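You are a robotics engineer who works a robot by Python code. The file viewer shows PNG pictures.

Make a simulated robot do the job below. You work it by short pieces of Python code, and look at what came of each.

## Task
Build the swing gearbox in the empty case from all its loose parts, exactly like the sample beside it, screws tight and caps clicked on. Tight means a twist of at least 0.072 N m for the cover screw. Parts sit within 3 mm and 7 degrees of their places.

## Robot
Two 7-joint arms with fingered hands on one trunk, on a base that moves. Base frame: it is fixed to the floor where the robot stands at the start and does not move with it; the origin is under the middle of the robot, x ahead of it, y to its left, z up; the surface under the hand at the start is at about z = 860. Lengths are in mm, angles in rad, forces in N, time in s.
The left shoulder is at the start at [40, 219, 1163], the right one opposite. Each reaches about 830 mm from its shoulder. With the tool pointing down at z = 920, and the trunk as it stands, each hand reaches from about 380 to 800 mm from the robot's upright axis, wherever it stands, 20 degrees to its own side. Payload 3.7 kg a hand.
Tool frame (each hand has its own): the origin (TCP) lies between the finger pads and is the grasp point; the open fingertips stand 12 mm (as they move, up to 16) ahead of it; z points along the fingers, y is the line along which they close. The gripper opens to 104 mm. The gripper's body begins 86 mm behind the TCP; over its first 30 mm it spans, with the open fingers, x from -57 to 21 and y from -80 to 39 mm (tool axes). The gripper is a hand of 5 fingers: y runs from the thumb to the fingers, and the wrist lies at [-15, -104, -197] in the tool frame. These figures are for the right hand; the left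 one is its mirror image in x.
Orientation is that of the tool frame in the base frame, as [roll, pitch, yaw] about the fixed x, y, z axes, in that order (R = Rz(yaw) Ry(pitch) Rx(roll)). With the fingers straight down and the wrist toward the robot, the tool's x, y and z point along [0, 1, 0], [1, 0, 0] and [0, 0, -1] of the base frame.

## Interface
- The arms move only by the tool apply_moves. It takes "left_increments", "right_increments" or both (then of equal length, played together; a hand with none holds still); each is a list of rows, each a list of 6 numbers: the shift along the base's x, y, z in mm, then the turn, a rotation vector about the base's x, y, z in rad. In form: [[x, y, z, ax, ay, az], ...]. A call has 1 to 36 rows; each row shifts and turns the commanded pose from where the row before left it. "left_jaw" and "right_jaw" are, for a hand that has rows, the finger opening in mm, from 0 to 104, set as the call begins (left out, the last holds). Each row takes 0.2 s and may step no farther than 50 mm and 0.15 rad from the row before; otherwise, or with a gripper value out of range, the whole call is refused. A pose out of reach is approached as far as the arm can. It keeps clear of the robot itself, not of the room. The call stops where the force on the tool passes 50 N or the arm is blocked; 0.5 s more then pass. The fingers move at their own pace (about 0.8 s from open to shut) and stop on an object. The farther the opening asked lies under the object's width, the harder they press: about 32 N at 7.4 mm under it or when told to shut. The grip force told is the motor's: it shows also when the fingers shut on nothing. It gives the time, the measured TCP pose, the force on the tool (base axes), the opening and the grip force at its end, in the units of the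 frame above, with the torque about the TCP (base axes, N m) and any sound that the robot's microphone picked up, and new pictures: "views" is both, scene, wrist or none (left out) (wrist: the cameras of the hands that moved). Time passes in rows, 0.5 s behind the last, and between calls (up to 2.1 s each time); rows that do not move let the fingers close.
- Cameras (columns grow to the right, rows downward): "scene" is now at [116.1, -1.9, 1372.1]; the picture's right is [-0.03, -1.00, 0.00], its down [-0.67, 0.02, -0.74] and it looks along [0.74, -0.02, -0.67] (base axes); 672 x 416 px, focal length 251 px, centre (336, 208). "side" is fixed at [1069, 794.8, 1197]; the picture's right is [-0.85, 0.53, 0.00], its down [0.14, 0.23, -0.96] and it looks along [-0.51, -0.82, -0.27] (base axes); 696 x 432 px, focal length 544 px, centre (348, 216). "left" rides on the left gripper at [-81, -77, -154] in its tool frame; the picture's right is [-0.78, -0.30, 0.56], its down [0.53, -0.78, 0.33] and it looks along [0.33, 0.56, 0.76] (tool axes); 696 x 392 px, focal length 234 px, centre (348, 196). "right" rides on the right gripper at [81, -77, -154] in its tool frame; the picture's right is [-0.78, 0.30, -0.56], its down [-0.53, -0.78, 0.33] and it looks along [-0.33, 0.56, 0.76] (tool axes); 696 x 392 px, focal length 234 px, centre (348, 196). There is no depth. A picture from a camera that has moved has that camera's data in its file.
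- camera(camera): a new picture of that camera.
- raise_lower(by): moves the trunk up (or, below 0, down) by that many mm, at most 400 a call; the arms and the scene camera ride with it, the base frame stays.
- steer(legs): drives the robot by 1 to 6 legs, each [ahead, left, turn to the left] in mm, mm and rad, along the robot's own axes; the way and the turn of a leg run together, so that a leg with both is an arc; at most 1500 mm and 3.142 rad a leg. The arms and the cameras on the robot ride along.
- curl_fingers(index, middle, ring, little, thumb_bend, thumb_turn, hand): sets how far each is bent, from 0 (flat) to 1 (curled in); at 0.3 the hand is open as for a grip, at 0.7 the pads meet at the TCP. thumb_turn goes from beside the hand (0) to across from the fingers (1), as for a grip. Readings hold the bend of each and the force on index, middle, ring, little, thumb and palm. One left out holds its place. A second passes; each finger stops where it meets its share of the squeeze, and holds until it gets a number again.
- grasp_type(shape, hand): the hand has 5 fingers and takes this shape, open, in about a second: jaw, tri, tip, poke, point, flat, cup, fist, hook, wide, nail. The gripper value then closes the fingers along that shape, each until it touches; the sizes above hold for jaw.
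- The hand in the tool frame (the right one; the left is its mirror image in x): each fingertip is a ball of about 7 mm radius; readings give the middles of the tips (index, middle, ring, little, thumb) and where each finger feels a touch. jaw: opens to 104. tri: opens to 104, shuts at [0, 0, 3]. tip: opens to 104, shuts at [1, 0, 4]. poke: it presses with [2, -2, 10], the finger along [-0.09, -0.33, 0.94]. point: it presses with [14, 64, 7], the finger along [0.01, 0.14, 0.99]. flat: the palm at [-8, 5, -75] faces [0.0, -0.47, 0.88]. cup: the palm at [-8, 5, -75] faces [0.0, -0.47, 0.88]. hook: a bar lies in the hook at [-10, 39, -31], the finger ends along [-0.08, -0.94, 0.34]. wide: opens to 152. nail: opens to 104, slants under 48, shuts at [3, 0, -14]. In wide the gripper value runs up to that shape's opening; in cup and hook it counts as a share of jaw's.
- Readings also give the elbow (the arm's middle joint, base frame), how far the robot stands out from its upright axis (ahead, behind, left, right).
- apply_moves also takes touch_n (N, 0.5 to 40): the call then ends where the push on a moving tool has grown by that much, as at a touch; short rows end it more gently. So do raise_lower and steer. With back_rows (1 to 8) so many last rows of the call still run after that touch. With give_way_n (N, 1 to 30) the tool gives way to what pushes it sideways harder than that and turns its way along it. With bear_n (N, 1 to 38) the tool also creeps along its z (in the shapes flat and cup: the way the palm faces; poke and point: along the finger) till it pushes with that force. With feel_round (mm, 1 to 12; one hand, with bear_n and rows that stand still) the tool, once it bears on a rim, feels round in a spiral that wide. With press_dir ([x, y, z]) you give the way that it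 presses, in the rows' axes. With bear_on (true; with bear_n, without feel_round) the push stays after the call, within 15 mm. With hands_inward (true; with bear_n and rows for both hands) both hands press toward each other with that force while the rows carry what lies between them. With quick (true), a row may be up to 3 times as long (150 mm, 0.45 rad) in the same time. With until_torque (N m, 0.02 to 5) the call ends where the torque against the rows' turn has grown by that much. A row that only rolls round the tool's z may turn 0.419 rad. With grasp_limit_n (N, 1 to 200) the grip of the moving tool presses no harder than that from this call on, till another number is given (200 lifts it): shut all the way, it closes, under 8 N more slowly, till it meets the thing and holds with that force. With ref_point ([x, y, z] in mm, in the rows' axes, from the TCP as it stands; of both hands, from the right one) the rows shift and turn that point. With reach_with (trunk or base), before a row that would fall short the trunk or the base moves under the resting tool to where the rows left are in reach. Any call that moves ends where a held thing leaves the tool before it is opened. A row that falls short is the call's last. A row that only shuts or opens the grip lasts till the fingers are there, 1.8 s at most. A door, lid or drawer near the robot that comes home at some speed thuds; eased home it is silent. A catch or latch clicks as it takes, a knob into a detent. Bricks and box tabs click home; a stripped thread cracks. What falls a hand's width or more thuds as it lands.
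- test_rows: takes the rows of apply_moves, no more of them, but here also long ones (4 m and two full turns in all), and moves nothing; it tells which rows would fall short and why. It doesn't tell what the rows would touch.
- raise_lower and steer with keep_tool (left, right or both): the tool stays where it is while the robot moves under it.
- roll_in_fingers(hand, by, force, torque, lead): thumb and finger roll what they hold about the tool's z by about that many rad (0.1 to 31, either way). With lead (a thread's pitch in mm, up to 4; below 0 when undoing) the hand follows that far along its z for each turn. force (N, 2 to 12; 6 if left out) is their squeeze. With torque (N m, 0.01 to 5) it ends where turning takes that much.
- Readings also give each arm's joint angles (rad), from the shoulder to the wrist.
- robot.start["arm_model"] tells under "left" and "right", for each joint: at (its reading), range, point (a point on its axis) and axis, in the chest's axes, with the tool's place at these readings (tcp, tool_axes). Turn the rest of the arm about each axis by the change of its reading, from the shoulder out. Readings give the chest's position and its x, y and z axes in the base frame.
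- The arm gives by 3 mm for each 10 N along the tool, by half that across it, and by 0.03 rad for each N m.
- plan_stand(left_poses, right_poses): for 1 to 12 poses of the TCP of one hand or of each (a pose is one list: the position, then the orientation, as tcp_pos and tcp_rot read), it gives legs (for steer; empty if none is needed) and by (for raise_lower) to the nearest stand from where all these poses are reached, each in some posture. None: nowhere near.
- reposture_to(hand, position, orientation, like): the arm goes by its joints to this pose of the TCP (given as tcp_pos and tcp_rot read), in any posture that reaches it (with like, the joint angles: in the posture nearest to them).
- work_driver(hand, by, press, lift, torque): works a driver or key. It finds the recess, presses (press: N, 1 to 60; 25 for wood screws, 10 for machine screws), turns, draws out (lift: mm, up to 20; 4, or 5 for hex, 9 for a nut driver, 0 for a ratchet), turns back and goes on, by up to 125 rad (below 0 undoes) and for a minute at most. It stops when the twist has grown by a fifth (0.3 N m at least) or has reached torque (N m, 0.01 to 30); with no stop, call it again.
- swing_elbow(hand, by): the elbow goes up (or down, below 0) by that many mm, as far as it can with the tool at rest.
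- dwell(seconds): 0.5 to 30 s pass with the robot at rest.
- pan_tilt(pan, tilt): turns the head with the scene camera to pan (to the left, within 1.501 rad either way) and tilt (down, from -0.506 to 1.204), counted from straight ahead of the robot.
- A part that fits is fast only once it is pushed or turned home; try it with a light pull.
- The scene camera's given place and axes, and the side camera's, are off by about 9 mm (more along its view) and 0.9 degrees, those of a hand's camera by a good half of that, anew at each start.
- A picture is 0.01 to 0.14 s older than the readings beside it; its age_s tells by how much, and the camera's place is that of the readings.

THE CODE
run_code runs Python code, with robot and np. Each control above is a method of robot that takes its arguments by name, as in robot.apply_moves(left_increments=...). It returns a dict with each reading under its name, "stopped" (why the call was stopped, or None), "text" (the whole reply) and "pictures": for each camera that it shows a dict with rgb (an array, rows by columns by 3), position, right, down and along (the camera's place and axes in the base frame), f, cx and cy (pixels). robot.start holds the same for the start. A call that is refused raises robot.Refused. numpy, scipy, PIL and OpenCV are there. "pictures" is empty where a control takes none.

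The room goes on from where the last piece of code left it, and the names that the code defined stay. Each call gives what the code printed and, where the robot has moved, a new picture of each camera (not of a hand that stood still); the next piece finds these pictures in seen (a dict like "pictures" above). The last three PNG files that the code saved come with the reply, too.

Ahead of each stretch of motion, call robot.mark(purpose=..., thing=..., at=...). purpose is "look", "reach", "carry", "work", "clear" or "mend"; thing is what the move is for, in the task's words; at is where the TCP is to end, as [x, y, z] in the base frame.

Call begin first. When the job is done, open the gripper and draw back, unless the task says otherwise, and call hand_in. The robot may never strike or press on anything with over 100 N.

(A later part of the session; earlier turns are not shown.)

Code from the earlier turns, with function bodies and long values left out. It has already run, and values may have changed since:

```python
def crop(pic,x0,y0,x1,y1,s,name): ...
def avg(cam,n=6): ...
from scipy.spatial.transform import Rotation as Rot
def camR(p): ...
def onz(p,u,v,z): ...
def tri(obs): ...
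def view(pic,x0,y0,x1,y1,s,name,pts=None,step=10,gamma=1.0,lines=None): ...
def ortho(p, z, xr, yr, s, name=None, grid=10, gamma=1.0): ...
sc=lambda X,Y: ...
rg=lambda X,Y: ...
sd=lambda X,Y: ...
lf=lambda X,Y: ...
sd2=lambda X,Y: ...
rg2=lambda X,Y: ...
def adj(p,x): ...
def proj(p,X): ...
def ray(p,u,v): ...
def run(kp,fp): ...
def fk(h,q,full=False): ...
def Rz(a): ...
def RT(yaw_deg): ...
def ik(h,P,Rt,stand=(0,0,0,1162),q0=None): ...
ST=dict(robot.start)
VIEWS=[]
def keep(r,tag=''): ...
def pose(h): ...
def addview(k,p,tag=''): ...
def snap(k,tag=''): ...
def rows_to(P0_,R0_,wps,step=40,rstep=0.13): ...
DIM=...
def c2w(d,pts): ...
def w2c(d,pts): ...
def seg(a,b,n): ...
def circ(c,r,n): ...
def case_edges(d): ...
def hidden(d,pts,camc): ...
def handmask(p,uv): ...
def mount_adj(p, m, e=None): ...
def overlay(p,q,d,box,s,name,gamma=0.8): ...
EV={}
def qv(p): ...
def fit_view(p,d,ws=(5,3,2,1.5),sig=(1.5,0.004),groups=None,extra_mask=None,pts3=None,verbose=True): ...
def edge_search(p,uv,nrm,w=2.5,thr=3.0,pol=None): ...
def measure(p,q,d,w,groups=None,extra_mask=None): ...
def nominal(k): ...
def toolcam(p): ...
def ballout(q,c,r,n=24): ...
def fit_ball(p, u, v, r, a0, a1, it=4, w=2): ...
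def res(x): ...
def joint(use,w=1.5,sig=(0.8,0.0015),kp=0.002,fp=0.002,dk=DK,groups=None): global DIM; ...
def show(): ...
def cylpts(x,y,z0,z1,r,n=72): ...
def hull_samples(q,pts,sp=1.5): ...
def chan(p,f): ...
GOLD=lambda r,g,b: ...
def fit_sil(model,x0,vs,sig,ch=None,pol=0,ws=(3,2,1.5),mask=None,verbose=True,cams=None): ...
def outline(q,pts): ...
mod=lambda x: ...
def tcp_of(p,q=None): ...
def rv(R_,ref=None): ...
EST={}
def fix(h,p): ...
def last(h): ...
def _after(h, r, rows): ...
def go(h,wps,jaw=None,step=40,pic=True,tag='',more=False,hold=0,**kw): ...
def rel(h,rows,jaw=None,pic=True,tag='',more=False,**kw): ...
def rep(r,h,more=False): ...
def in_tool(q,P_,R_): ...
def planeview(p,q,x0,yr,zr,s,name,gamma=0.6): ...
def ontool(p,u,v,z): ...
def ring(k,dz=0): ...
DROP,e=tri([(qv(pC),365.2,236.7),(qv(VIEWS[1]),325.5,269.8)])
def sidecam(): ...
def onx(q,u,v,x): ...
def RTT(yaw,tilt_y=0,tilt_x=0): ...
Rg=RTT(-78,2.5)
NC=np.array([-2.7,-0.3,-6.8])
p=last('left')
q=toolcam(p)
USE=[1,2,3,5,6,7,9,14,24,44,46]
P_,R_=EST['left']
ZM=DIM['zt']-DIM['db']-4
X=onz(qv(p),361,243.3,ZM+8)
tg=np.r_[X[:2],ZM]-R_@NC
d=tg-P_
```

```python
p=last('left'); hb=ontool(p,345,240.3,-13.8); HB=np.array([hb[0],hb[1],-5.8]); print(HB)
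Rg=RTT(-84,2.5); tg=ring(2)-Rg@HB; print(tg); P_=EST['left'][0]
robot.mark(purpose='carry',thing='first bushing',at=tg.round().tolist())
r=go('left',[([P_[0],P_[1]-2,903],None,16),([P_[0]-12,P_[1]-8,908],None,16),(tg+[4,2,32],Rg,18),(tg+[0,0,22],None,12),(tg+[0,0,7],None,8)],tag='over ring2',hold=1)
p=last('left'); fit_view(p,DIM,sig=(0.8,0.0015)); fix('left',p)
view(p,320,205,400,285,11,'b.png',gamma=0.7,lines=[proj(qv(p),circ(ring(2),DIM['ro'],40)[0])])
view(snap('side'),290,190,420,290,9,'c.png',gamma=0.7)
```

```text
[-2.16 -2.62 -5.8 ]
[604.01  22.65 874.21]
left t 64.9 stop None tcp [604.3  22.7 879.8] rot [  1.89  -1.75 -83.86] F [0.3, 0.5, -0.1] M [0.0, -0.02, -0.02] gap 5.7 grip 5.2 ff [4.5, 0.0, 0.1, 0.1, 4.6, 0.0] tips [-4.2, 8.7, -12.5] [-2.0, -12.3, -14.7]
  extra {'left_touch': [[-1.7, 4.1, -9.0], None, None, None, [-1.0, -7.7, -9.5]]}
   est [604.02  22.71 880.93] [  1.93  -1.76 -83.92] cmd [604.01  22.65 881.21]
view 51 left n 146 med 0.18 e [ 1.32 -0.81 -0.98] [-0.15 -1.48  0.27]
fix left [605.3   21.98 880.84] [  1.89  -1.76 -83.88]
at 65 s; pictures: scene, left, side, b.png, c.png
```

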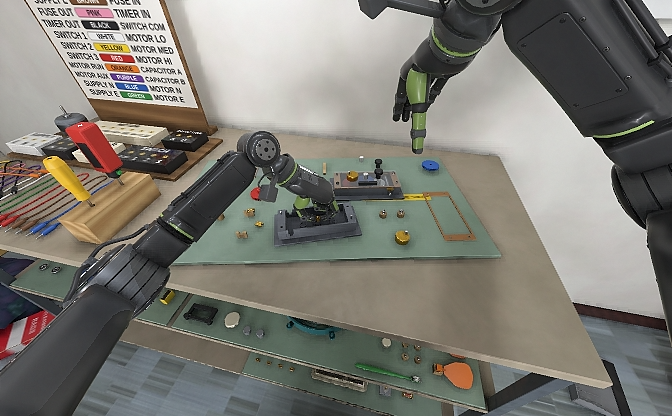

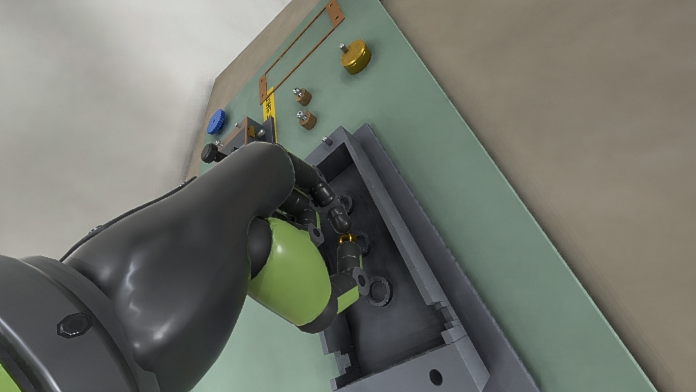

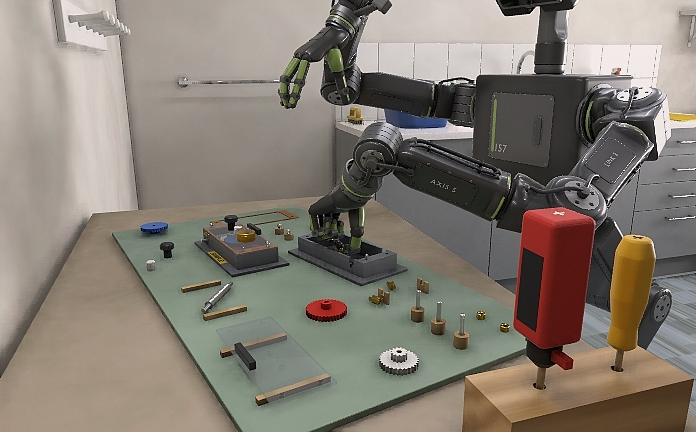

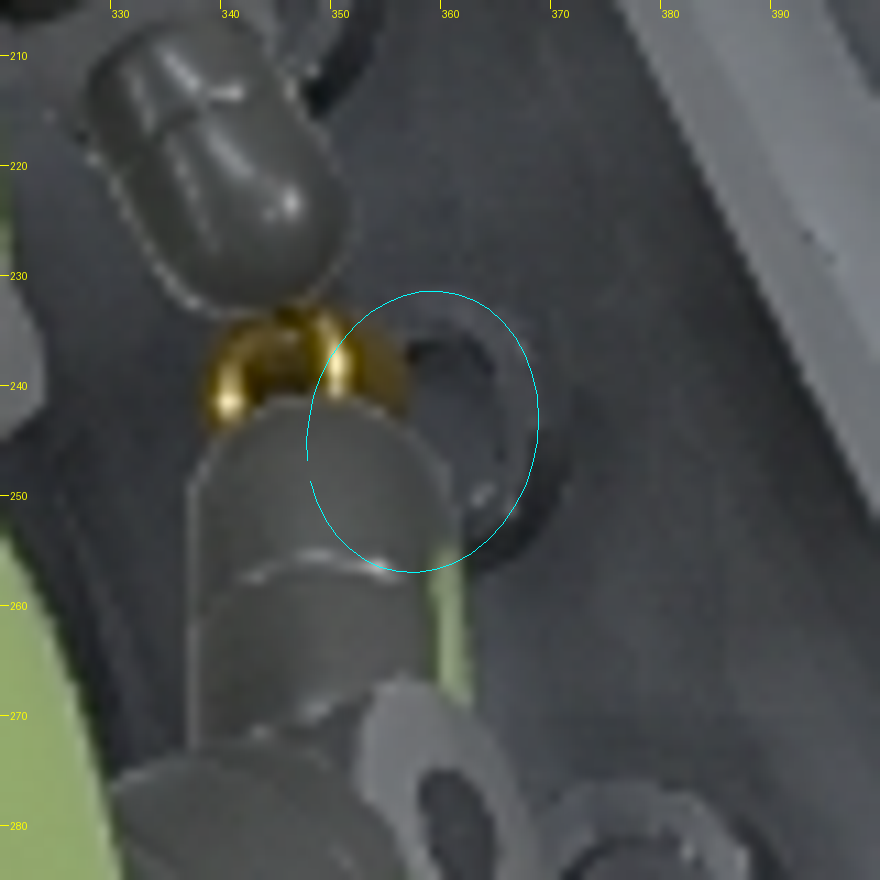

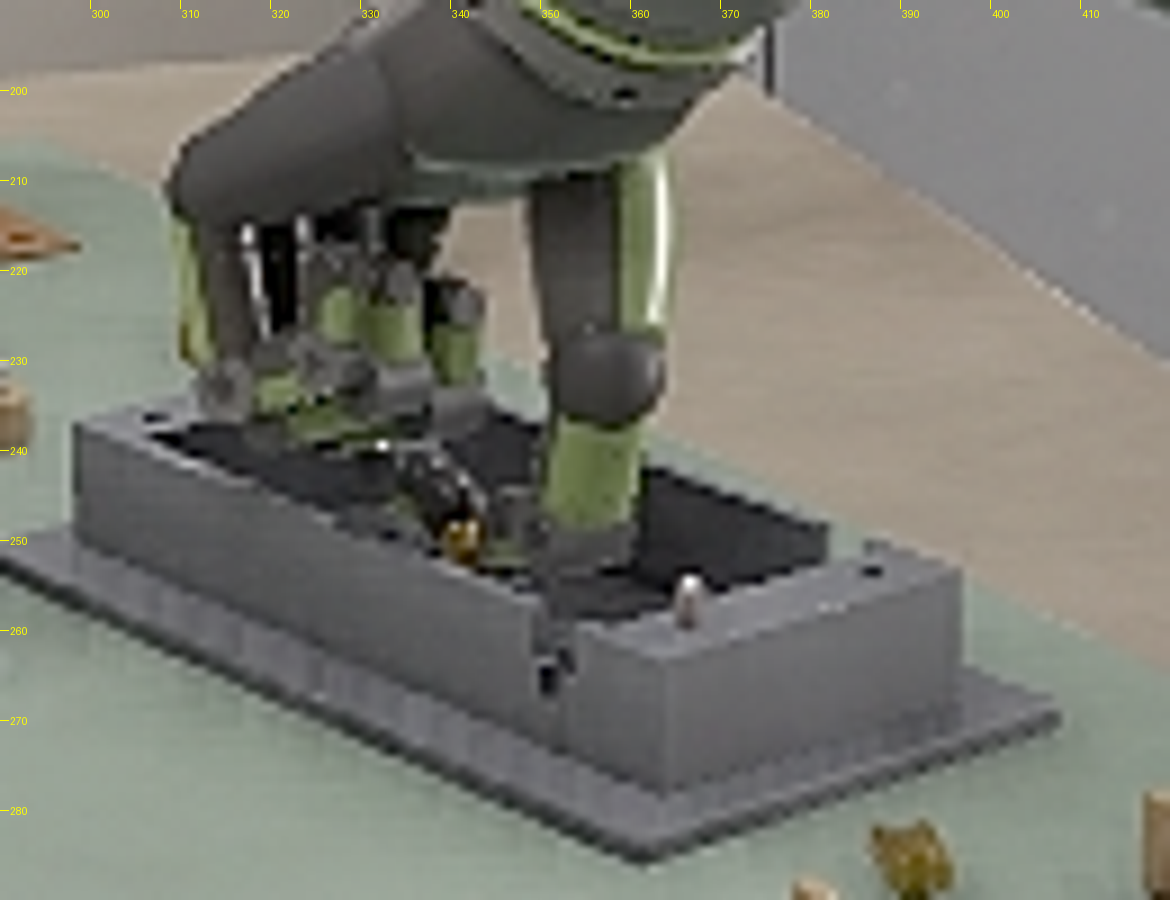

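```python
P_,R_=EST['left']; q=qv(p)
def bush(c):  # bottom centre
    c=np.asarray(c,float); return np.vstack([circ(c,5.3,48)[0],circ(c+[0,0,.7],6,48)[0],circ(c+[0,0,7.3],6,48)[0],circ(c+[0,0,8],5.3,48)[0]])
b0=P_+R_@HB
msk=lambda p,uv,n:(uv[:,1]>240.5+np.abs(uv[:,0]-348)**2/30)|((uv[:,1]<234.5)&(uv[:,0]<346))
x=fit_sil(lambda x:bush([x[0],x[1],b0[2]]),b0[:2],[p],[3,3],ch=GOLD,pol=1,mask=msk,ws=(2,1.5))
b1=np.r_[x,b0[2]]; print(b0,b1,R_.T@(b1-P_))
view(p,330,225,372,260,22,'b.png',gamma=0.6,lines=[outline(q,bush(b1)),proj(q,circ(b1+[0,0,8],3.2,40)[0])])
print(ring(2)-b1)
```

```text
[603.02  24.5 ] n 20 med px 0.19
[602.63  24.33 886.55] [603.02  24.5  886.55] [-1.76 -2.74 -5.78]
[-1.68  0.51 -6.63]
at 65 s; pictures: b.png
```

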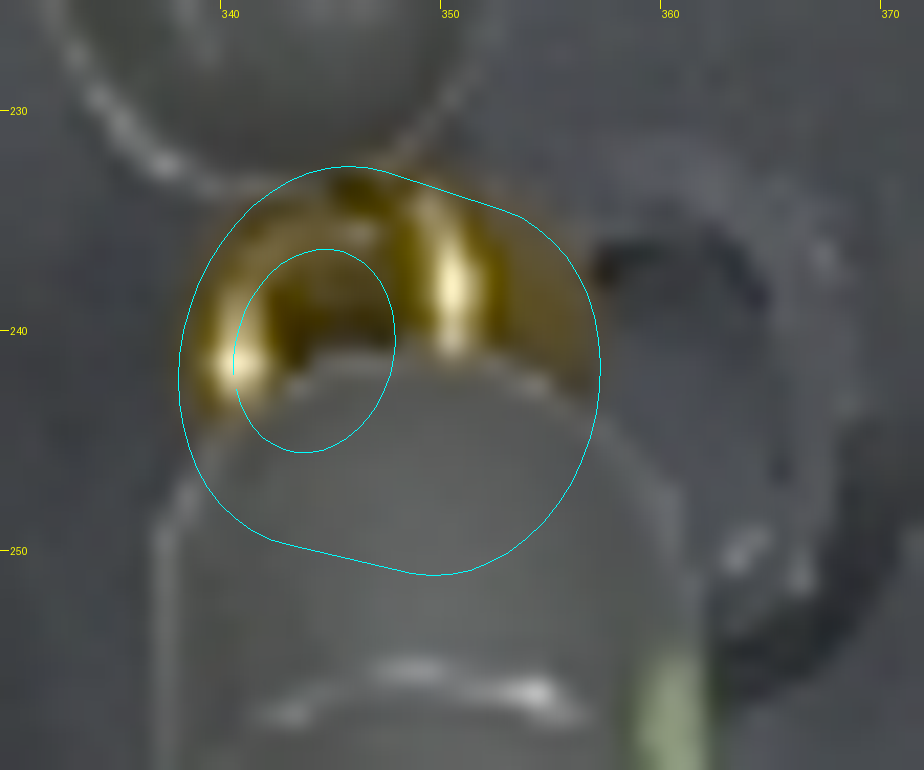

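```python
HB=np.array([-1.9,-2.6,-5.8]); d=ring(2)-(P_+R_@HB)
r=rel('left',[[d[0],d[1],-3]]+[[0,0,-1.2]]*6,touch_n=2,tag='on ring2')
p=last('left'); fit_view(p,DIM,sig=(0.8,0.0015)); fix('left',p); P_,R_=EST['left']; print(ring(2)-(P_+R_@HB))
view(p,320,205,400,285,11,'b.png',gamma=0.6,lines=[proj(qv(p),circ(ring(2),DIM['ro'],40)[0]),outline(qv(p),bush(ring(2)))])
```

```text
left t 66.9 stop stopped in row 7 (left hand): the force on the tool changed by as much as was asked; the commanded pose now lies on the row's line, as far along as the tool got tcp [602.4  25.2 873.6] rot [  1.89  -1.75 -83.86] F [0.5, 0.6, 0.8] M [-0.01, 0.01, -0.01] gap 6.1 grip 4.9 ff [4.9, 0.0, 0.1, 0.0, 6.2, 0.0] tips [-4.2, 7.9, -14.3] [-2.0, -13.7, -15.3]
  extra {'left_touch': [[-2.6, 3.1, -8.1], None, None, None, [-0.8, -9.0, -8.9]], 'stopped in row 7 (left hand)': "the force on the tool changed by as much as was asked; the commanded pose now lies on the row's line, as far along as the tool got"}
   est [602.66  24.14 873.98] [  1.87  -1.71 -83.89] cmd [603.74  22.64 870.64]
view 53 left n 136 med 0.16 e [-0.14  0.13 -0.86] [-0.32 -0.68  0.42]
fix left [602.91  23.2  873.58] [  1.86  -1.73 -83.9 ]
[ 0.82 -0.56  0.61]
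at 67 s; pictures: scene, left, side, b.png
```

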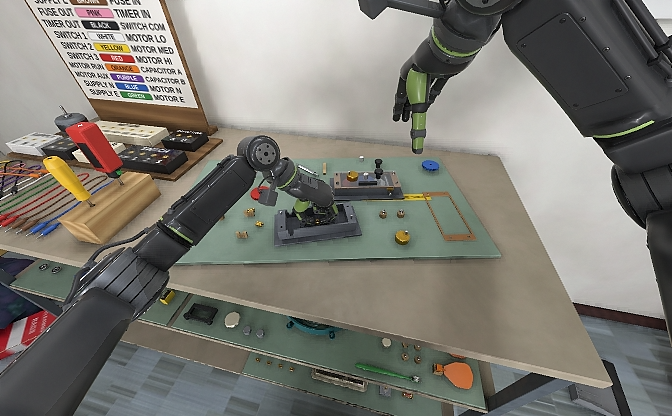

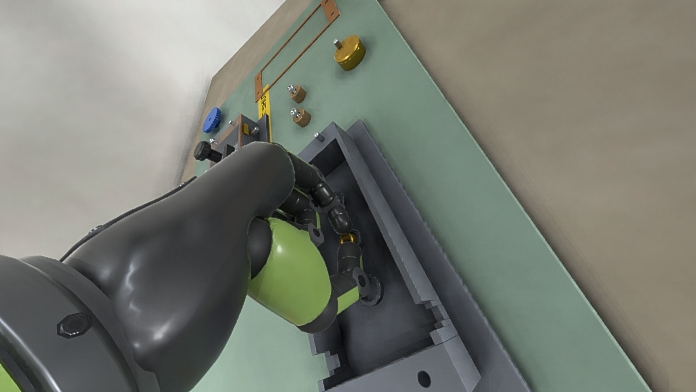

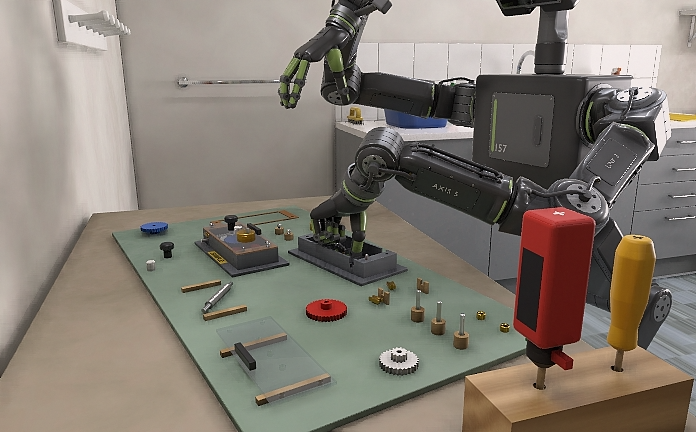

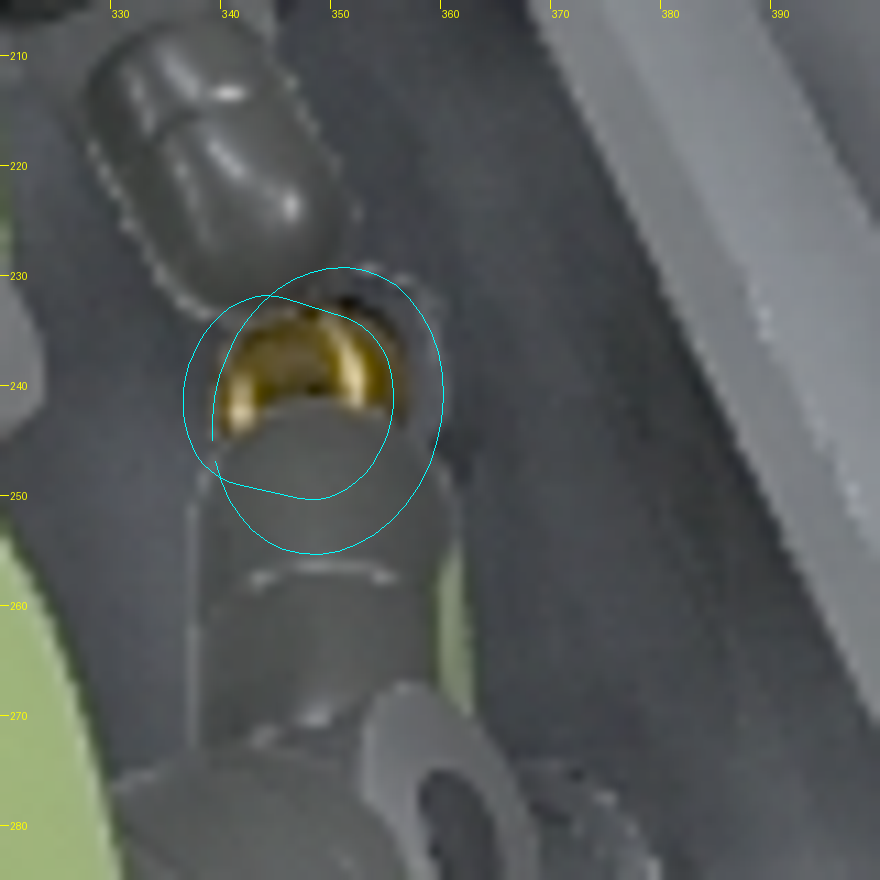

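```python
r=rel('left',[[0.9,-0.6,0]],pic=False)
robot.mark(purpose='clear',thing='first bushing',at=[604,23,884])
r=rel('left',[[0,0,0],[0,0,0],[0,0,0.5],[0,0,4],[0,0,6]],jaw=19,tag='ring2 released')
p=last('left'); fit_view(p,DIM,sig=(0.8,0.0015)); fix('left',p)
view(p,320,205,400,285,11,'b.png',gamma=0.6,lines=[proj(qv(p),circ(ring(2),DIM['ro'],40)[0]),proj(qv(p),circ(ring(2,2.5),5.3,40)[0]),proj(qv(p),circ(ring(2,6.5),5.3,40)[0])])
```

```text
left t 67.3 stop None tcp [602.9  24.7 873.8] rot [  1.89  -1.75 -83.86] F [-1.7, 2.0, -0.1] M [0.03, -0.01, 0.01] gap 6.0 grip 4.8 ff [4.2, 0.0, 0.1, 0.0, 7.3, 0.1] tips [-4.2, 7.9, -14.3] [-1.6, -14.5, -14.5]
  extra {'left_touch': [[-1.5, 2.9, -7.5], None, None, None, [-1.9, -9.3, -8.3]]}
   est [603.36  23.65 873.69] [  1.87  -1.74 -83.88] cmd [603.81  22.6  873.58]
left t 70.0 stop None tcp [602.6  23.6 883.7] rot [  1.89  -1.75 -83.86] F [-0.2, 1.0, -0.3] M [0.0, -0.02, 0.01] gap 19.3 grip 0.0 ff [0.0, 0.1, 0.0, 0.0, 0.0, 0.1] tips [-3.0, 17.5, -13.4] [-1.6, -18.6, -15.0]
   est [603.24  23.46 883.79] [  1.87  -1.7  -83.86] cmd [603.36  23.65 884.19]
view 54 left n 142 med 0.15 e [-0.71 -0.68 -0.34] [-0.36 -1.5  -0.23]
fix left [603.21  22.31 883.14] [  1.9   -1.69 -83.85]
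at 70 s; pictures: scene, left, side, b.png
```

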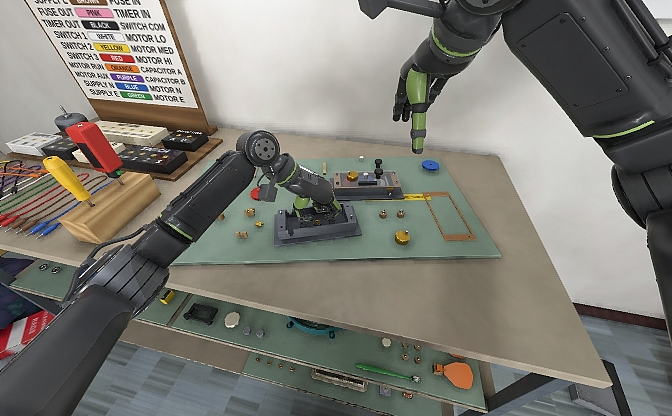

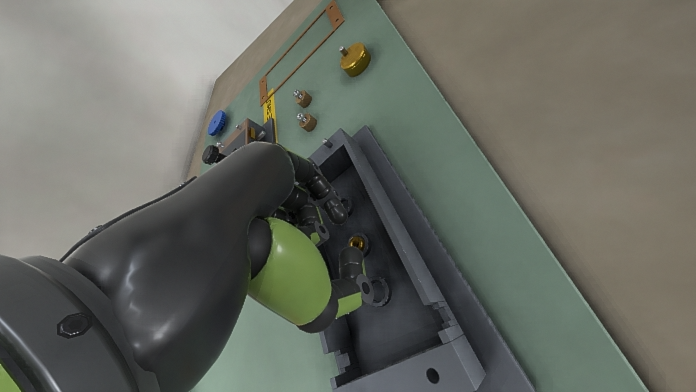

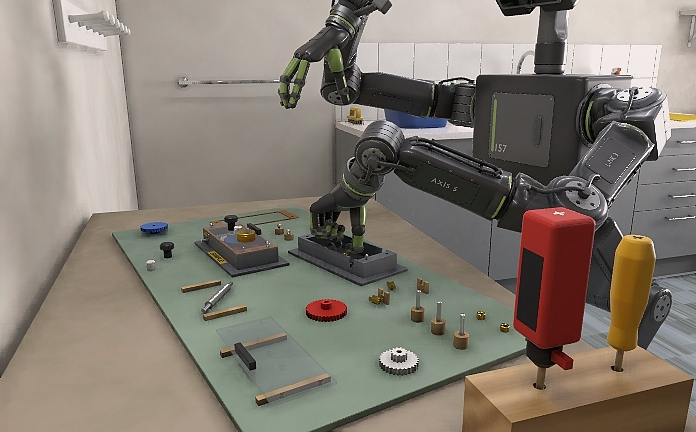

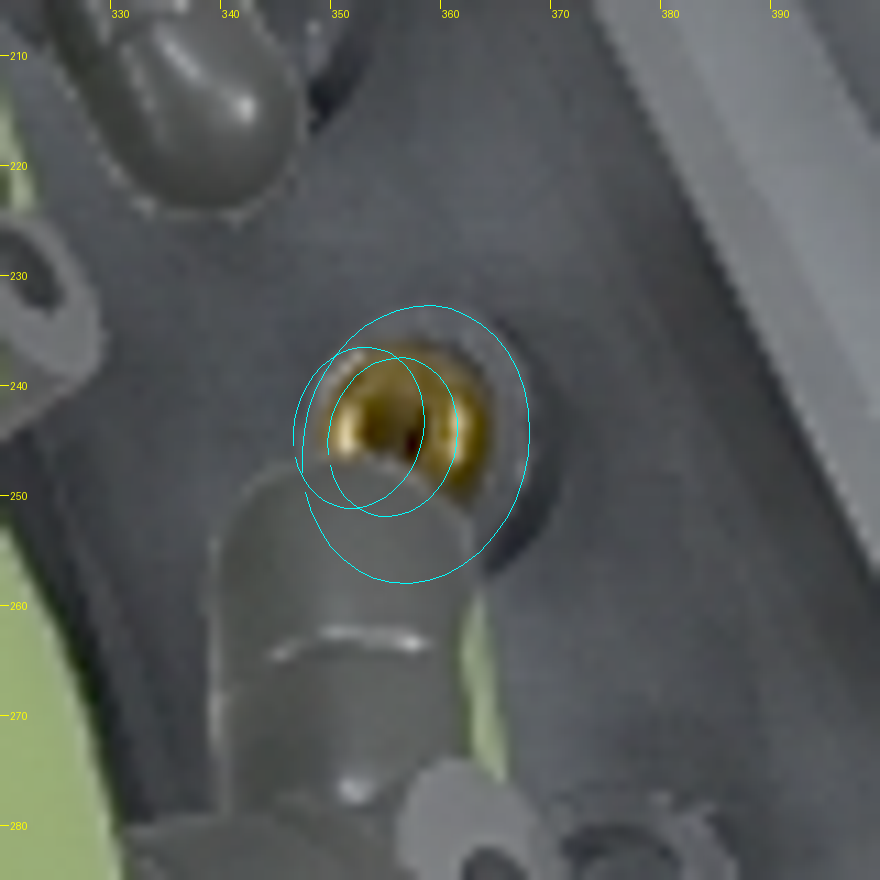

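```python
robot.mark(purpose='work',thing='first bushing',at=[604,23,875])
r=rel('left',[[0.5,0.5,0]]+[[0,0,0]]*2+[[0,0,-2]]*2+[[0,0,-1.2]]*9,jaw=0,grasp_limit_n=5,touch_n=12,tag='press ring2'); print(r['text'][-400:])
p=last('left'); fit_view(p,DIM,sig=(0.8,0.0015)); fix('left',p)
view(p,320,205,400,285,11,'b.png',gamma=0.6,lines=[proj(qv(p),circ(ring(2),DIM['ro'],40)[0])])
```

```text
left t 73.8 stop None tcp [604.6  23.4 874.4] rot [  1.86  -2.06 -83.92] F [0.0, 0.2, 9.4] M [0.03, 0.06, -0.03] gap 0.0 grip 5.3 ff [0.1, 0.1, 0.1, 0.1, 10.4, 0.0] tips [-4.6, 2.7, -15.0] [-3.0, -7.4, -15.8]
  extra {'left_touch': [None, None, None, None, [-3.2, -5.3, -11.9]]}
   est [603.34  22.88 874.96] [  1.85  -2.05 -83.87] cmd [603.71  22.81 868.34]
2, -1.892, 0.977]
right_elbow: [365.9, -372.8, 1160.4]
left joints allow a turn about the tool's z of: [0.873, -2.094]
trunk travel left (down, up): [-340.0, 132.0]
robot x, y, heading: [53.9, -3.4, 0.003]
stands out: [613.0, 379.0, 377.0, 449.0]
chest position: [54.5, -0.6, 1101.9]
chest axes: [[1.0, 0.0001, -0.0014], [-0.0001, 1.0, 0.0004], [0.0014, -0.0004, 1.0]]
head pan, tilt: [-0.031, 0.733]
view 55 left n 134 med 0.16 e [ 2.27 -0.13 -0.8 ] [ 0.02 -0.93 -0.49]
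fix left [604.44  22.18 874.81] [  1.87  -2.09 -83.84]
at 74 s; pictures: scene, left, side, b.png
```

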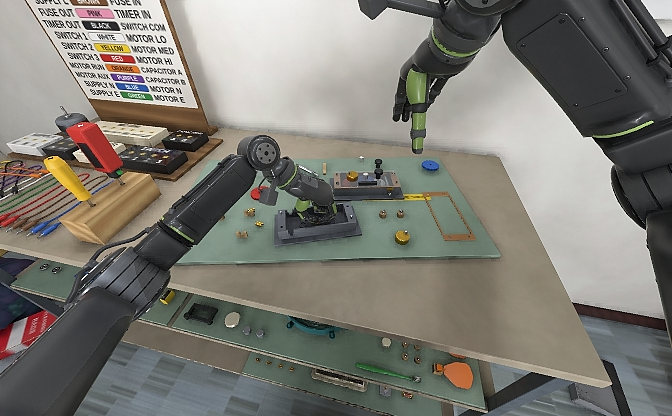

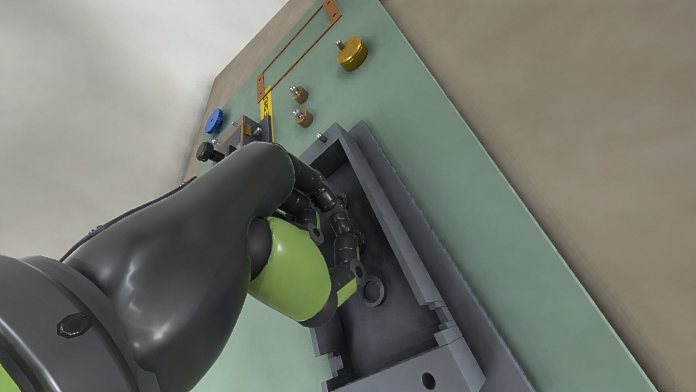

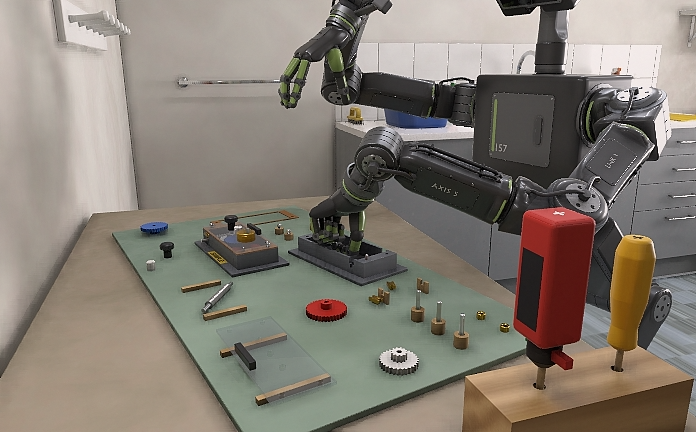

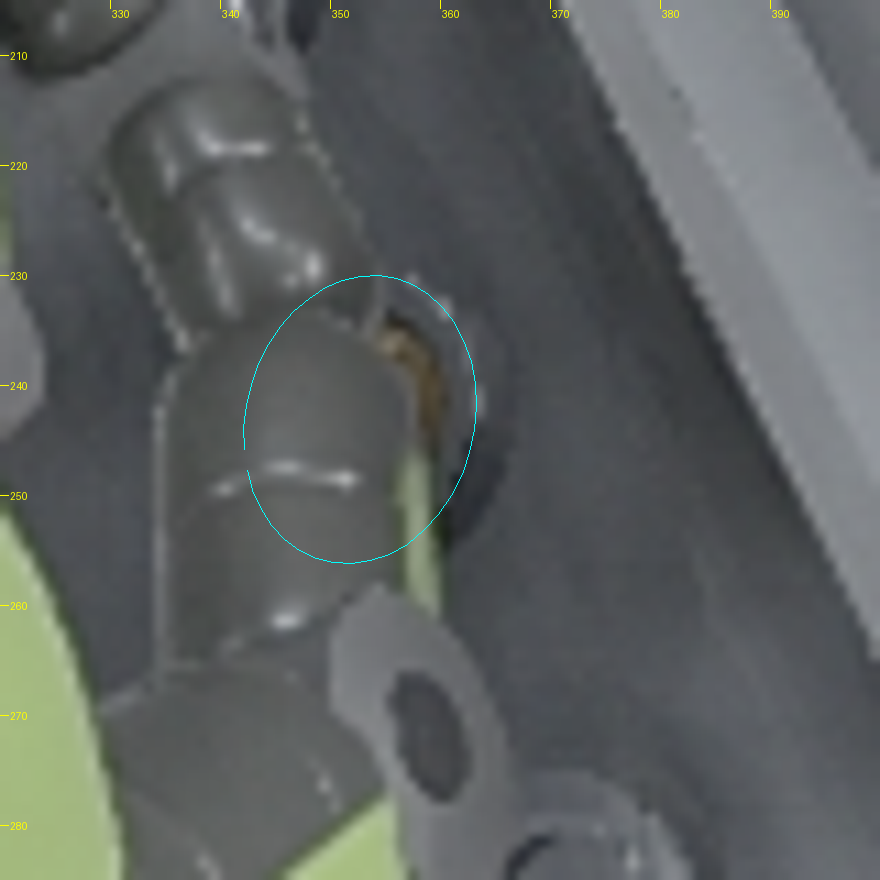

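```python
EST['left']=(np.array([604.2,22.5,868.4]),EST['left'][1])
q5=qv(VIEWS[5]); B2=onz(q5,388.4,242.2,ZM+8); B1=onz(q5,366.5,254.6,ZM+8); print(B2,B1,onz(q5,412.2,228.7,ZM+8))
Rg=RTT(-30,2.5); tg=np.r_[B2[:2],ZM]-Rg@NC
robot.mark(purpose='reach',thing='second bushing',at=tg.round().tolist())
r=go('left',[([604,22.5,885],None,17),([603,26,918],None,33),([570,280,920],Rg,45),(tg+[0,-4,36],None,35),(tg+[0,0,18],None,18)],jaw=24,tag='nail over b2',hold=1)
p=last('left'); fit_view(p,DIM,sig=(0.8,0.0015)); fix('left',p); q=qv(p)
x=fit_sil(lambda x:bush([x[0],x[1],ZM]),B2[:2],[p],[4,4],ch=GOLD,pol=1,ws=(4,2,1.5))
view(p,300,180,400,300,9,'a.png',gamma=0.7,lines=[outline(q,bush([x[0],x[1],ZM]))])
```

```text
[559.26 312.37 878.37] [559.32 354.25 878.37] [559.24 270.27 878.37]
left t 78.0 stop None tcp [560.7 317.7 879.9] rot [  2.3   -0.17 -30.34] F [0.4, 1.0, 0.8] M [0.01, -0.01, 0.0] gap 25.5 grip 0.1 ff [0.1, 0.1, 0.0, 0.0, 0.0, 0.1] tips [-2.1, 19.2, -13.6] [-2.0, -20.0, -16.0]
   est [560.85 315.92 881.28] [  2.38  -0.36 -30.2 ] cmd [561.02 314.82 881.7 ]
view 56 left n 25 med 0.14 e [ 0.33  1.04 -0.58] [ 0.92 -0.69  0.11]
fix left [561.19 316.79 881.65] [  2.46  -0.2  -30.32]
[559.12 312.86] n 39 med px 0.25
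at 78 s; pictures: scene, left, side, a.png
```

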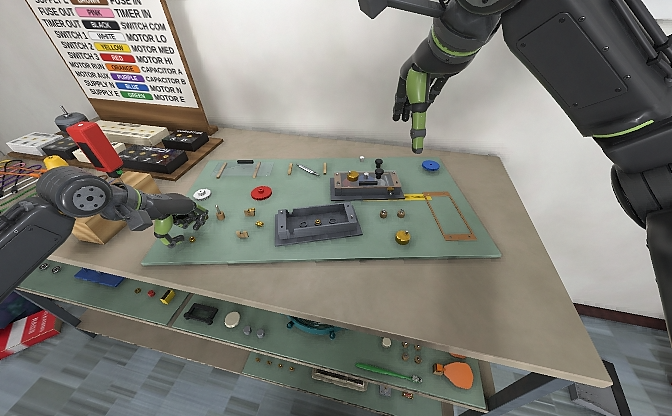

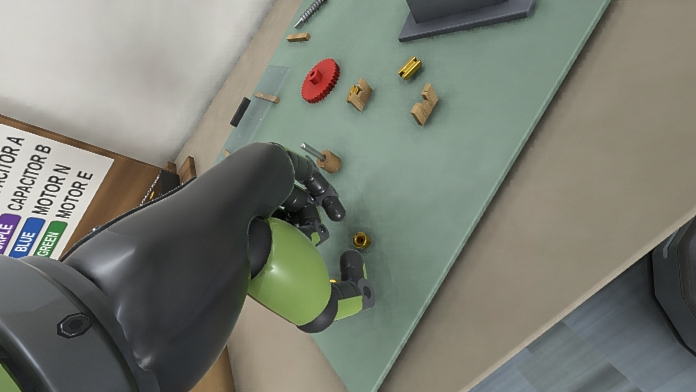

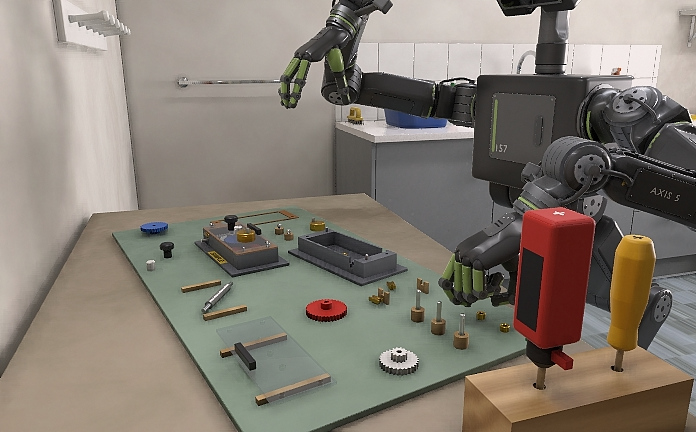

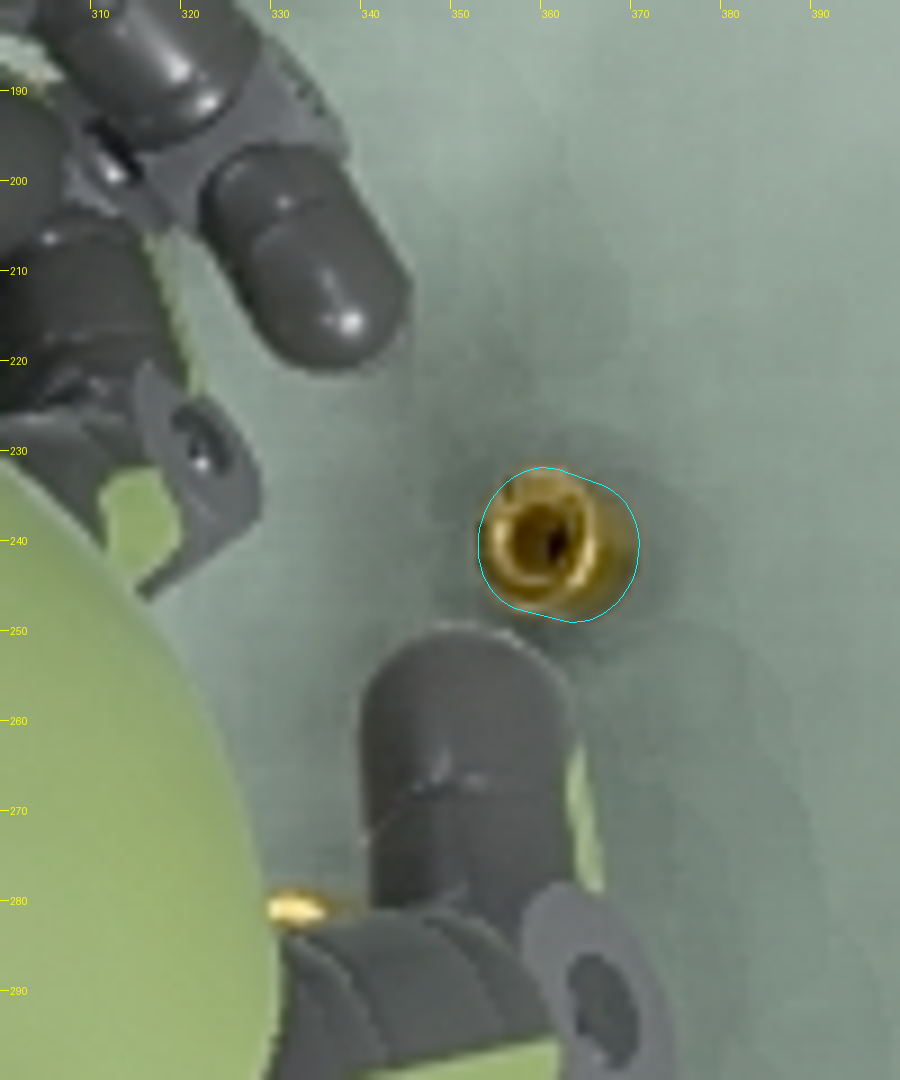

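```python
def nail_pick(h,X,zs,thing,lim=5,nc=None,lift=9):
    P_,R_=EST[h]; nc=NC if nc is None else nc
    tg=np.r_[X[:2],zs]-R_@nc; d=tg-P_; print('d',d)
    r=rel(h,[[d[0],d[1],-7],[0,0,d[2]+7+4]]+[[0,0,-2]]*4,touch_n=3,tag='nail down')
    view(last(h),300,180,400,300,9,'a.png',gamma=0.6)
    r=rel(h,[[0,0,0]]*6,jaw=0,grasp_limit_n=lim,bear_n=3,tag='nail shut')
    robot.mark(purpose='carry',thing=thing,at=(tg+[0,0,lift]).round().tolist())
    r=rel(h,[[0,0,3],[0,0,lift-3]],tag='nail lift')
    view(last(h),300,180,400,300,9,'b.png',gamma=0.6)
nail_pick('left',x,ZM,'second bushing')
```

```text
d [ -0.35  -1.48 -17.96]
left t 80.2 stop stopped in row 6 (left hand): the force on the tool changed by as much as was asked; the commanded pose now lies on the row's line, as far along as the tool got tcp [561.5 315.2 862.9] rot [  2.31  -0.35 -30.35] F [0.7, 0.4, 3.7] M [-0.07, -0.03, 0.01] gap 23.5 grip 0.1 ff [3.2, 0.1, 0.0, 0.0, 0.1, 0.0] tips [-3.2, 19.5, -14.4] [-2.0, -20.0, -16.0]
  extra {'left_touch': [[-5.6, 16.0, -4.9], None, None, None, None], 'stopped in row 6 (left hand)': "the force on the tool changed by as much as was asked; the commanded pose now lies on the row's line, as far along as the tool got"}
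   est [561.16 314.59 863.09] [  2.35  -0.28 -30.31] cmd [560.84 315.31 859.69]
left t 82.5 stop None tcp [561.6 315.  862.7] rot [  2.34  -0.24 -30.34] F [1.1, 0.9, 3.8] M [-0.05, -0.05, 0.0] gap 7.2 grip 4.7 ff [7.4, 0.0, 0.0, 0.0, 5.1, 0.0] tips [-3.4, 8.6, -13.5] [-2.6, -13.0, -15.3]
  extra {'left_mean force': [0.36, 0.25, 3.17], 'left_touch': [[-3.5, 6.8, -10.2], None, None, None, [-2.6, -6.4, -11.8]], 'right_mean force': [0.27, -0.06, 0.03]}
   est [560.99 314.71 862.94] [  2.36  -0.23 -30.31] cmd [561.16 314.59 863.09]
left t 83.4 stop None tcp [560.9 316.8 871.4] rot [  2.37  -0.13 -30.34] F [-0.5, -0.5, 0.0] M [-0.01, 0.01, -0.01] gap 5.9 grip 2.8 ff [2.7, 0.0, 0.0, 0.0, 2.6, 0.0] tips [-4.2, 10.1, -13.1] [-2.6, -13.0, -15.3]
  extra {'left_touch': [[-1.5, 4.0, -11.8], None, None, None, [-2.4, -7.1, -13.6]]}
   est [561.02 315.39 871.63] [  2.38  -0.13 -30.33] cmd [560.99 314.71 871.94]
at 83 s; pictures: scene, left, side, a.png, b.png
```

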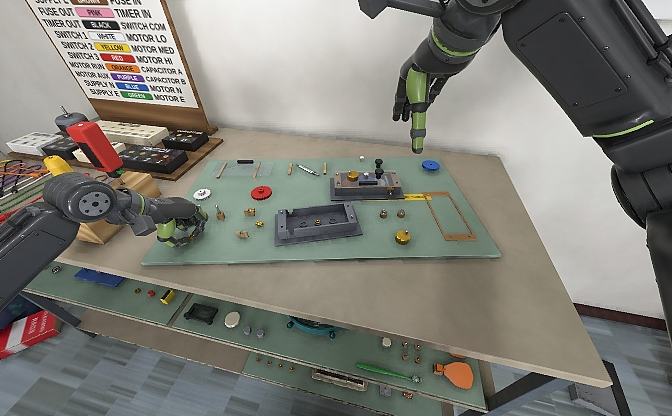

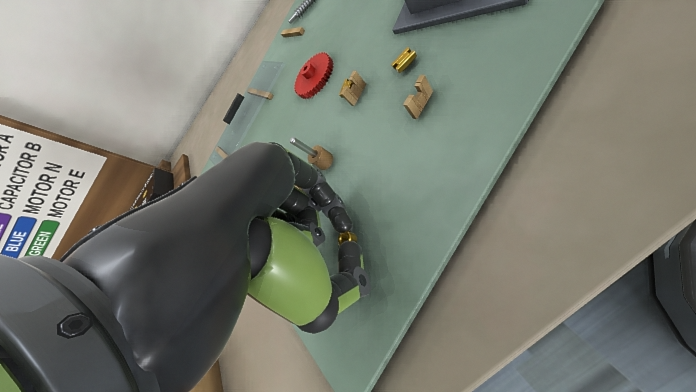

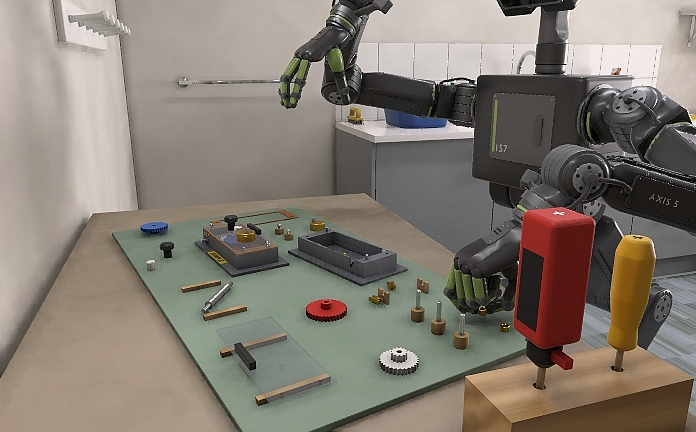

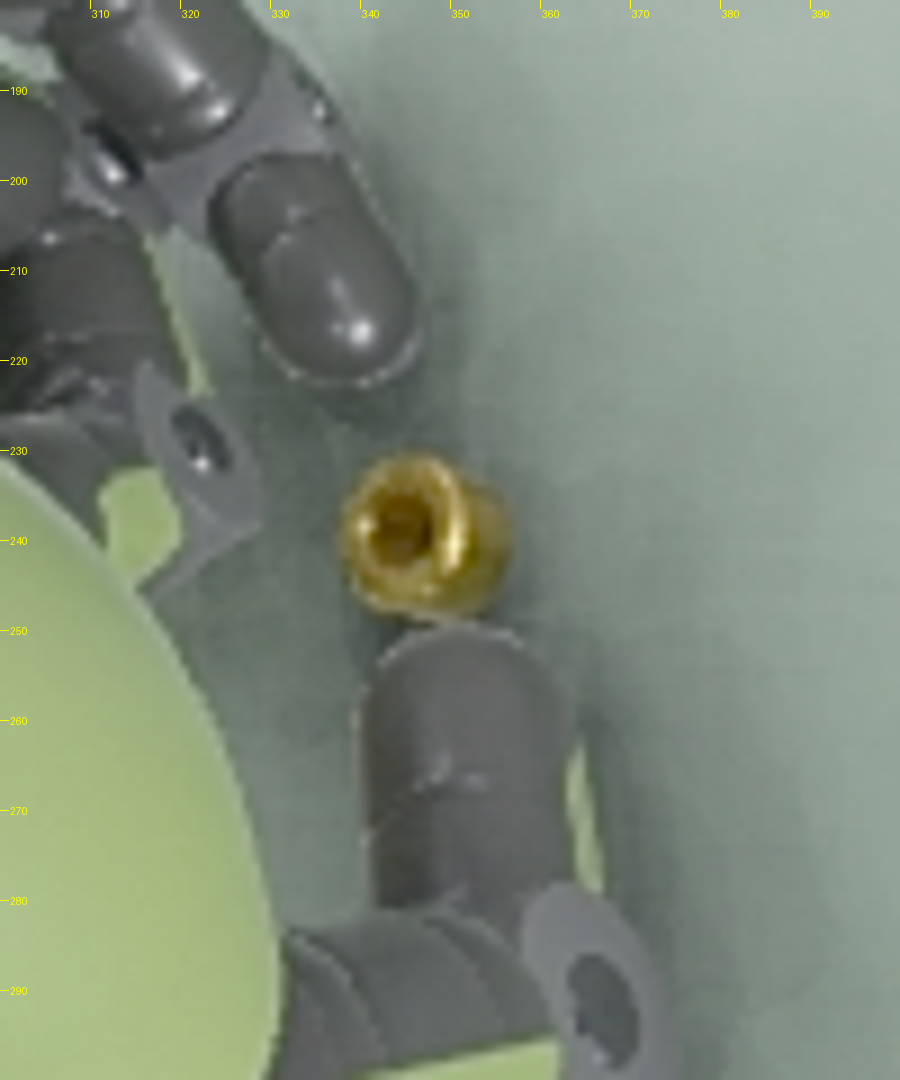

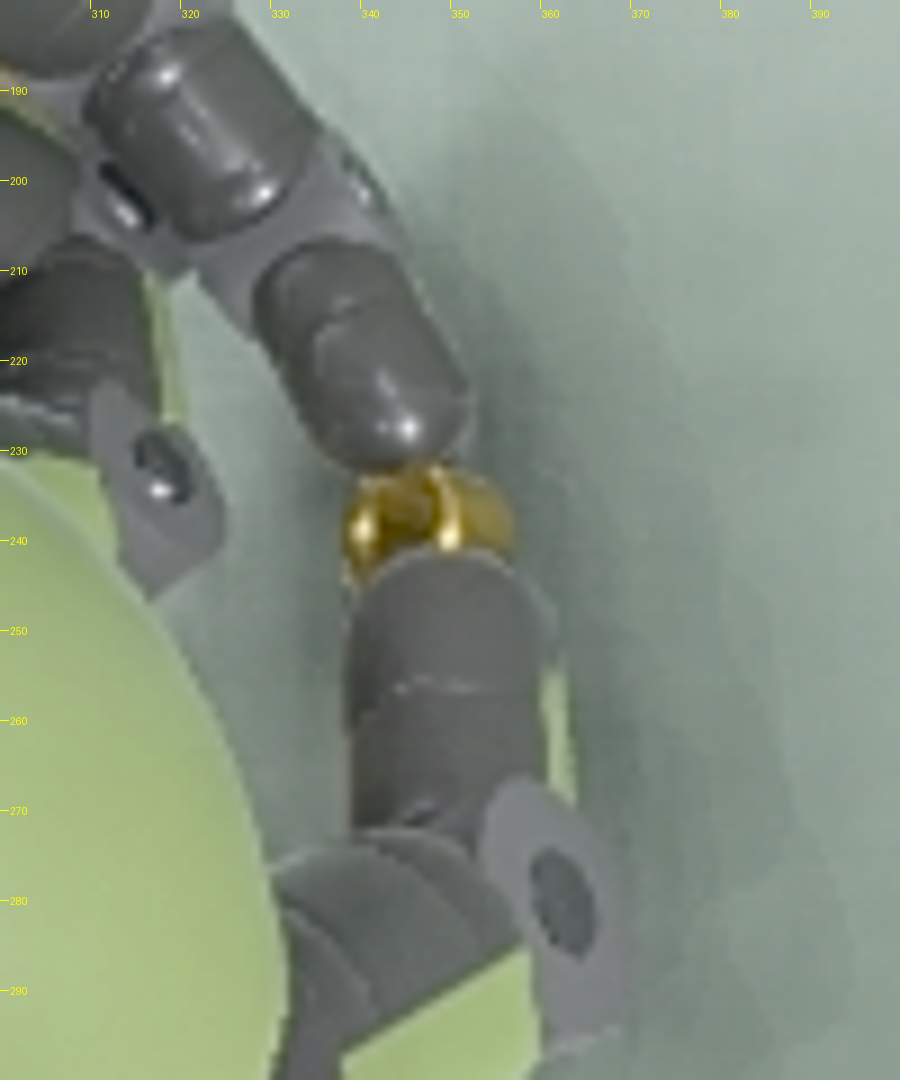

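```python
def smooth_rows(P0_,R0_,wps,vmax=30,acc=8,rmax=0.12,rnd=12):
    # polyline with rounded corners and an eased speed profile; the turn runs along the way
    Ps=[np.array(P0_,float)]+[np.array(w[0],float) for w in wps]; Rs=[R0_]
    for w in wps: Rs.append(w[1] if len(w)>1 and w[1] is not None else Rs[-1])
    pts=[];rot=[]
    for a,b,Ra,Rb in zip(Ps,Ps[1:],Rs,Rs[1:]):
        rv_=Rot.from_matrix(Rb@Ra.T).as_rotvec(); L_=max(np.linalg.norm(b-a),np.linalg.norm(rv_)/rmax*vmax,1e-3); n=max(1,int(np.ceil(L_/0.5)))
        for i in range(n): pts.append(a+(b-a)*i/n); rot.append((Ra,rv_*i/n))
    pts.append(Ps[-1]);rot.append((Rs[-1],np.zeros(3))); pts=np.array(pts); N=len(pts); k=int(rnd/0.5)
    sm=np.array([pts[i-min(k,i,N-1-i):i+min(k,i,N-1-i)+1].mean(0) for i in range(N)])
    Ltot=(N-1)*0.5; n=1
    while True:
        v=np.minimum(vmax,acc*np.minimum(np.arange(1,n+1),np.arange(n,0,-1)))
        if v.sum()>=Ltot: break
        n+=1
    s=np.r_[0,np.cumsum(v)]/v.sum()*(N-1); I=np.round(s).astype(int); rows=[]
    Rr=lambda i:Rot.from_rotvec(rot[i][1]).as_matrix()@rot[i][0]
    for i,j in zip(I,I[1:]): rows.append(list(np.r_[sm[j]-sm[i],Rot.from_matrix(Rr(j)@Rr(i).T).as_rotvec()]))
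    return rows
def flow(h,wps,jaw=None,vmax=30,acc=8,rnd=12,rmax=0.12,hold=1,**kw):
    P_,R_=EST[h]; rows=smooth_rows(P_,R_,wps,vmax,acc,rmax,rnd)+[[0.]*6]*hold; print('rows',len(rows))
    return rel(h,rows,jaw,**kw)
def _after(h,r,rows):
    P_,R_=EST.get(h,pose(h))
    for x in rows: P_=P_+x[:3]; R_=Rot.from_rotvec(x[3:]).as_matrix()@R_
    Pm,Rm=pose(h); k=0.5
    if h in r.get('pictures',{}):
        P2,R2=tcp_of(last(h)); Pm=(Pm+P2)/2; Rm=Rot.from_matrix([Rm,R2]).mean().as_matrix(); k=0.6
    if r.get('stopped') or np.linalg.norm(Pm-P_)>3.5: k=1
    if not r.get('stopped') and np.linalg.norm(ST[h+'_contact_force'])>5 and not r.get('_bear'): k=0
    EST[h]=(P_+(Pm-P_)*k,Rot.from_rotvec(Rot.from_matrix(Rm@R_.T).as_rotvec()*k).as_matrix()@R_)
    print('   est',EST[h][0],rv(EST[h][1]),'cmd',P_)
p=last('left'); hb=ontool(p,344.8,239.6,-14); HB=np.array([hb[0],hb[1],-6]); print(HB)
Rg=RTT(-84,2.5); tg=ring(2,3)-Rg@HB; P_=EST['left'][0]
robot.mark(purpose='carry',thing='second bushing',at=tg.round().tolist())
r=flow('left',[([P_[0],P_[1]-3,912],None),(tg+[0,0,38],Rg),(tg+[0,0,7],None)],vmax=26,acc=6,tag='over ring2 b2')
def look(h='left',**kw):
    p=last(h); fit_view(p,DIM,sig=(0.8,0.0015),**kw); fix(h,p); return p
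p=look(); P_,R_=EST['left']; q=qv(p); b0=P_+R_@HB
x=fit_sil(lambda x:bush([x[0],x[1],b0[2]]),b0[:2],[p],[3,3],ch=GOLD,pol=1,mask=lambda p,uv,n:msk(p,uv,n)|(uv[:,0]>350),ws=(2,1.5)); b1=np.r_[x,b0[2]]; print(b0,b1,ring(2,3)-b1)
view(p,320,205,400,285,11,'b.png',gamma=0.6,lines=[proj(q,circ(ring(2),DIM['ro'],40)[0]),outline(q,bush(b1)),proj(q,circ(ring(2,3),5.3,40)[0])])
```

```text
[-2.3  -2.18 -6.  ]
rows 19
left t 88.0 stop None tcp [604.5  24.7 882.8] rot [  2.06  -2.31 -83.69] F [0.1, -0.5, -0.4] M [0.03, 0.0, 0.02] gap 5.9 grip 2.6 ff [2.8, 0.0, 0.0, 0.0, 2.6, 0.1] tips [-4.2, 10.1, -13.1] [-2.6, -13.0, -15.3]
  extra {'left_touch': [[-2.1, 4.0, -11.6], None, None, None, [-2.5, -7.1, -13.3]]}
   est [604.3   23.86 883.47] [  2.05  -2.14 -83.77] cmd [604.11  23.1  884.02]
view 60 left n 148 med 0.17 e [ 0.41 -0.95 -0.18] [ 0.05 -1.35 -1.31]
fix left [604.88  22.96 883.36] [  2.12  -2.45 -83.63]
[602.6  24.7] n 11 med px 0.07
[602.05  24.88 889.22] [602.6   24.7  889.22] [-1.26  0.31 -6.31]
at 88 s; pictures: scene, left, side, b.png
```

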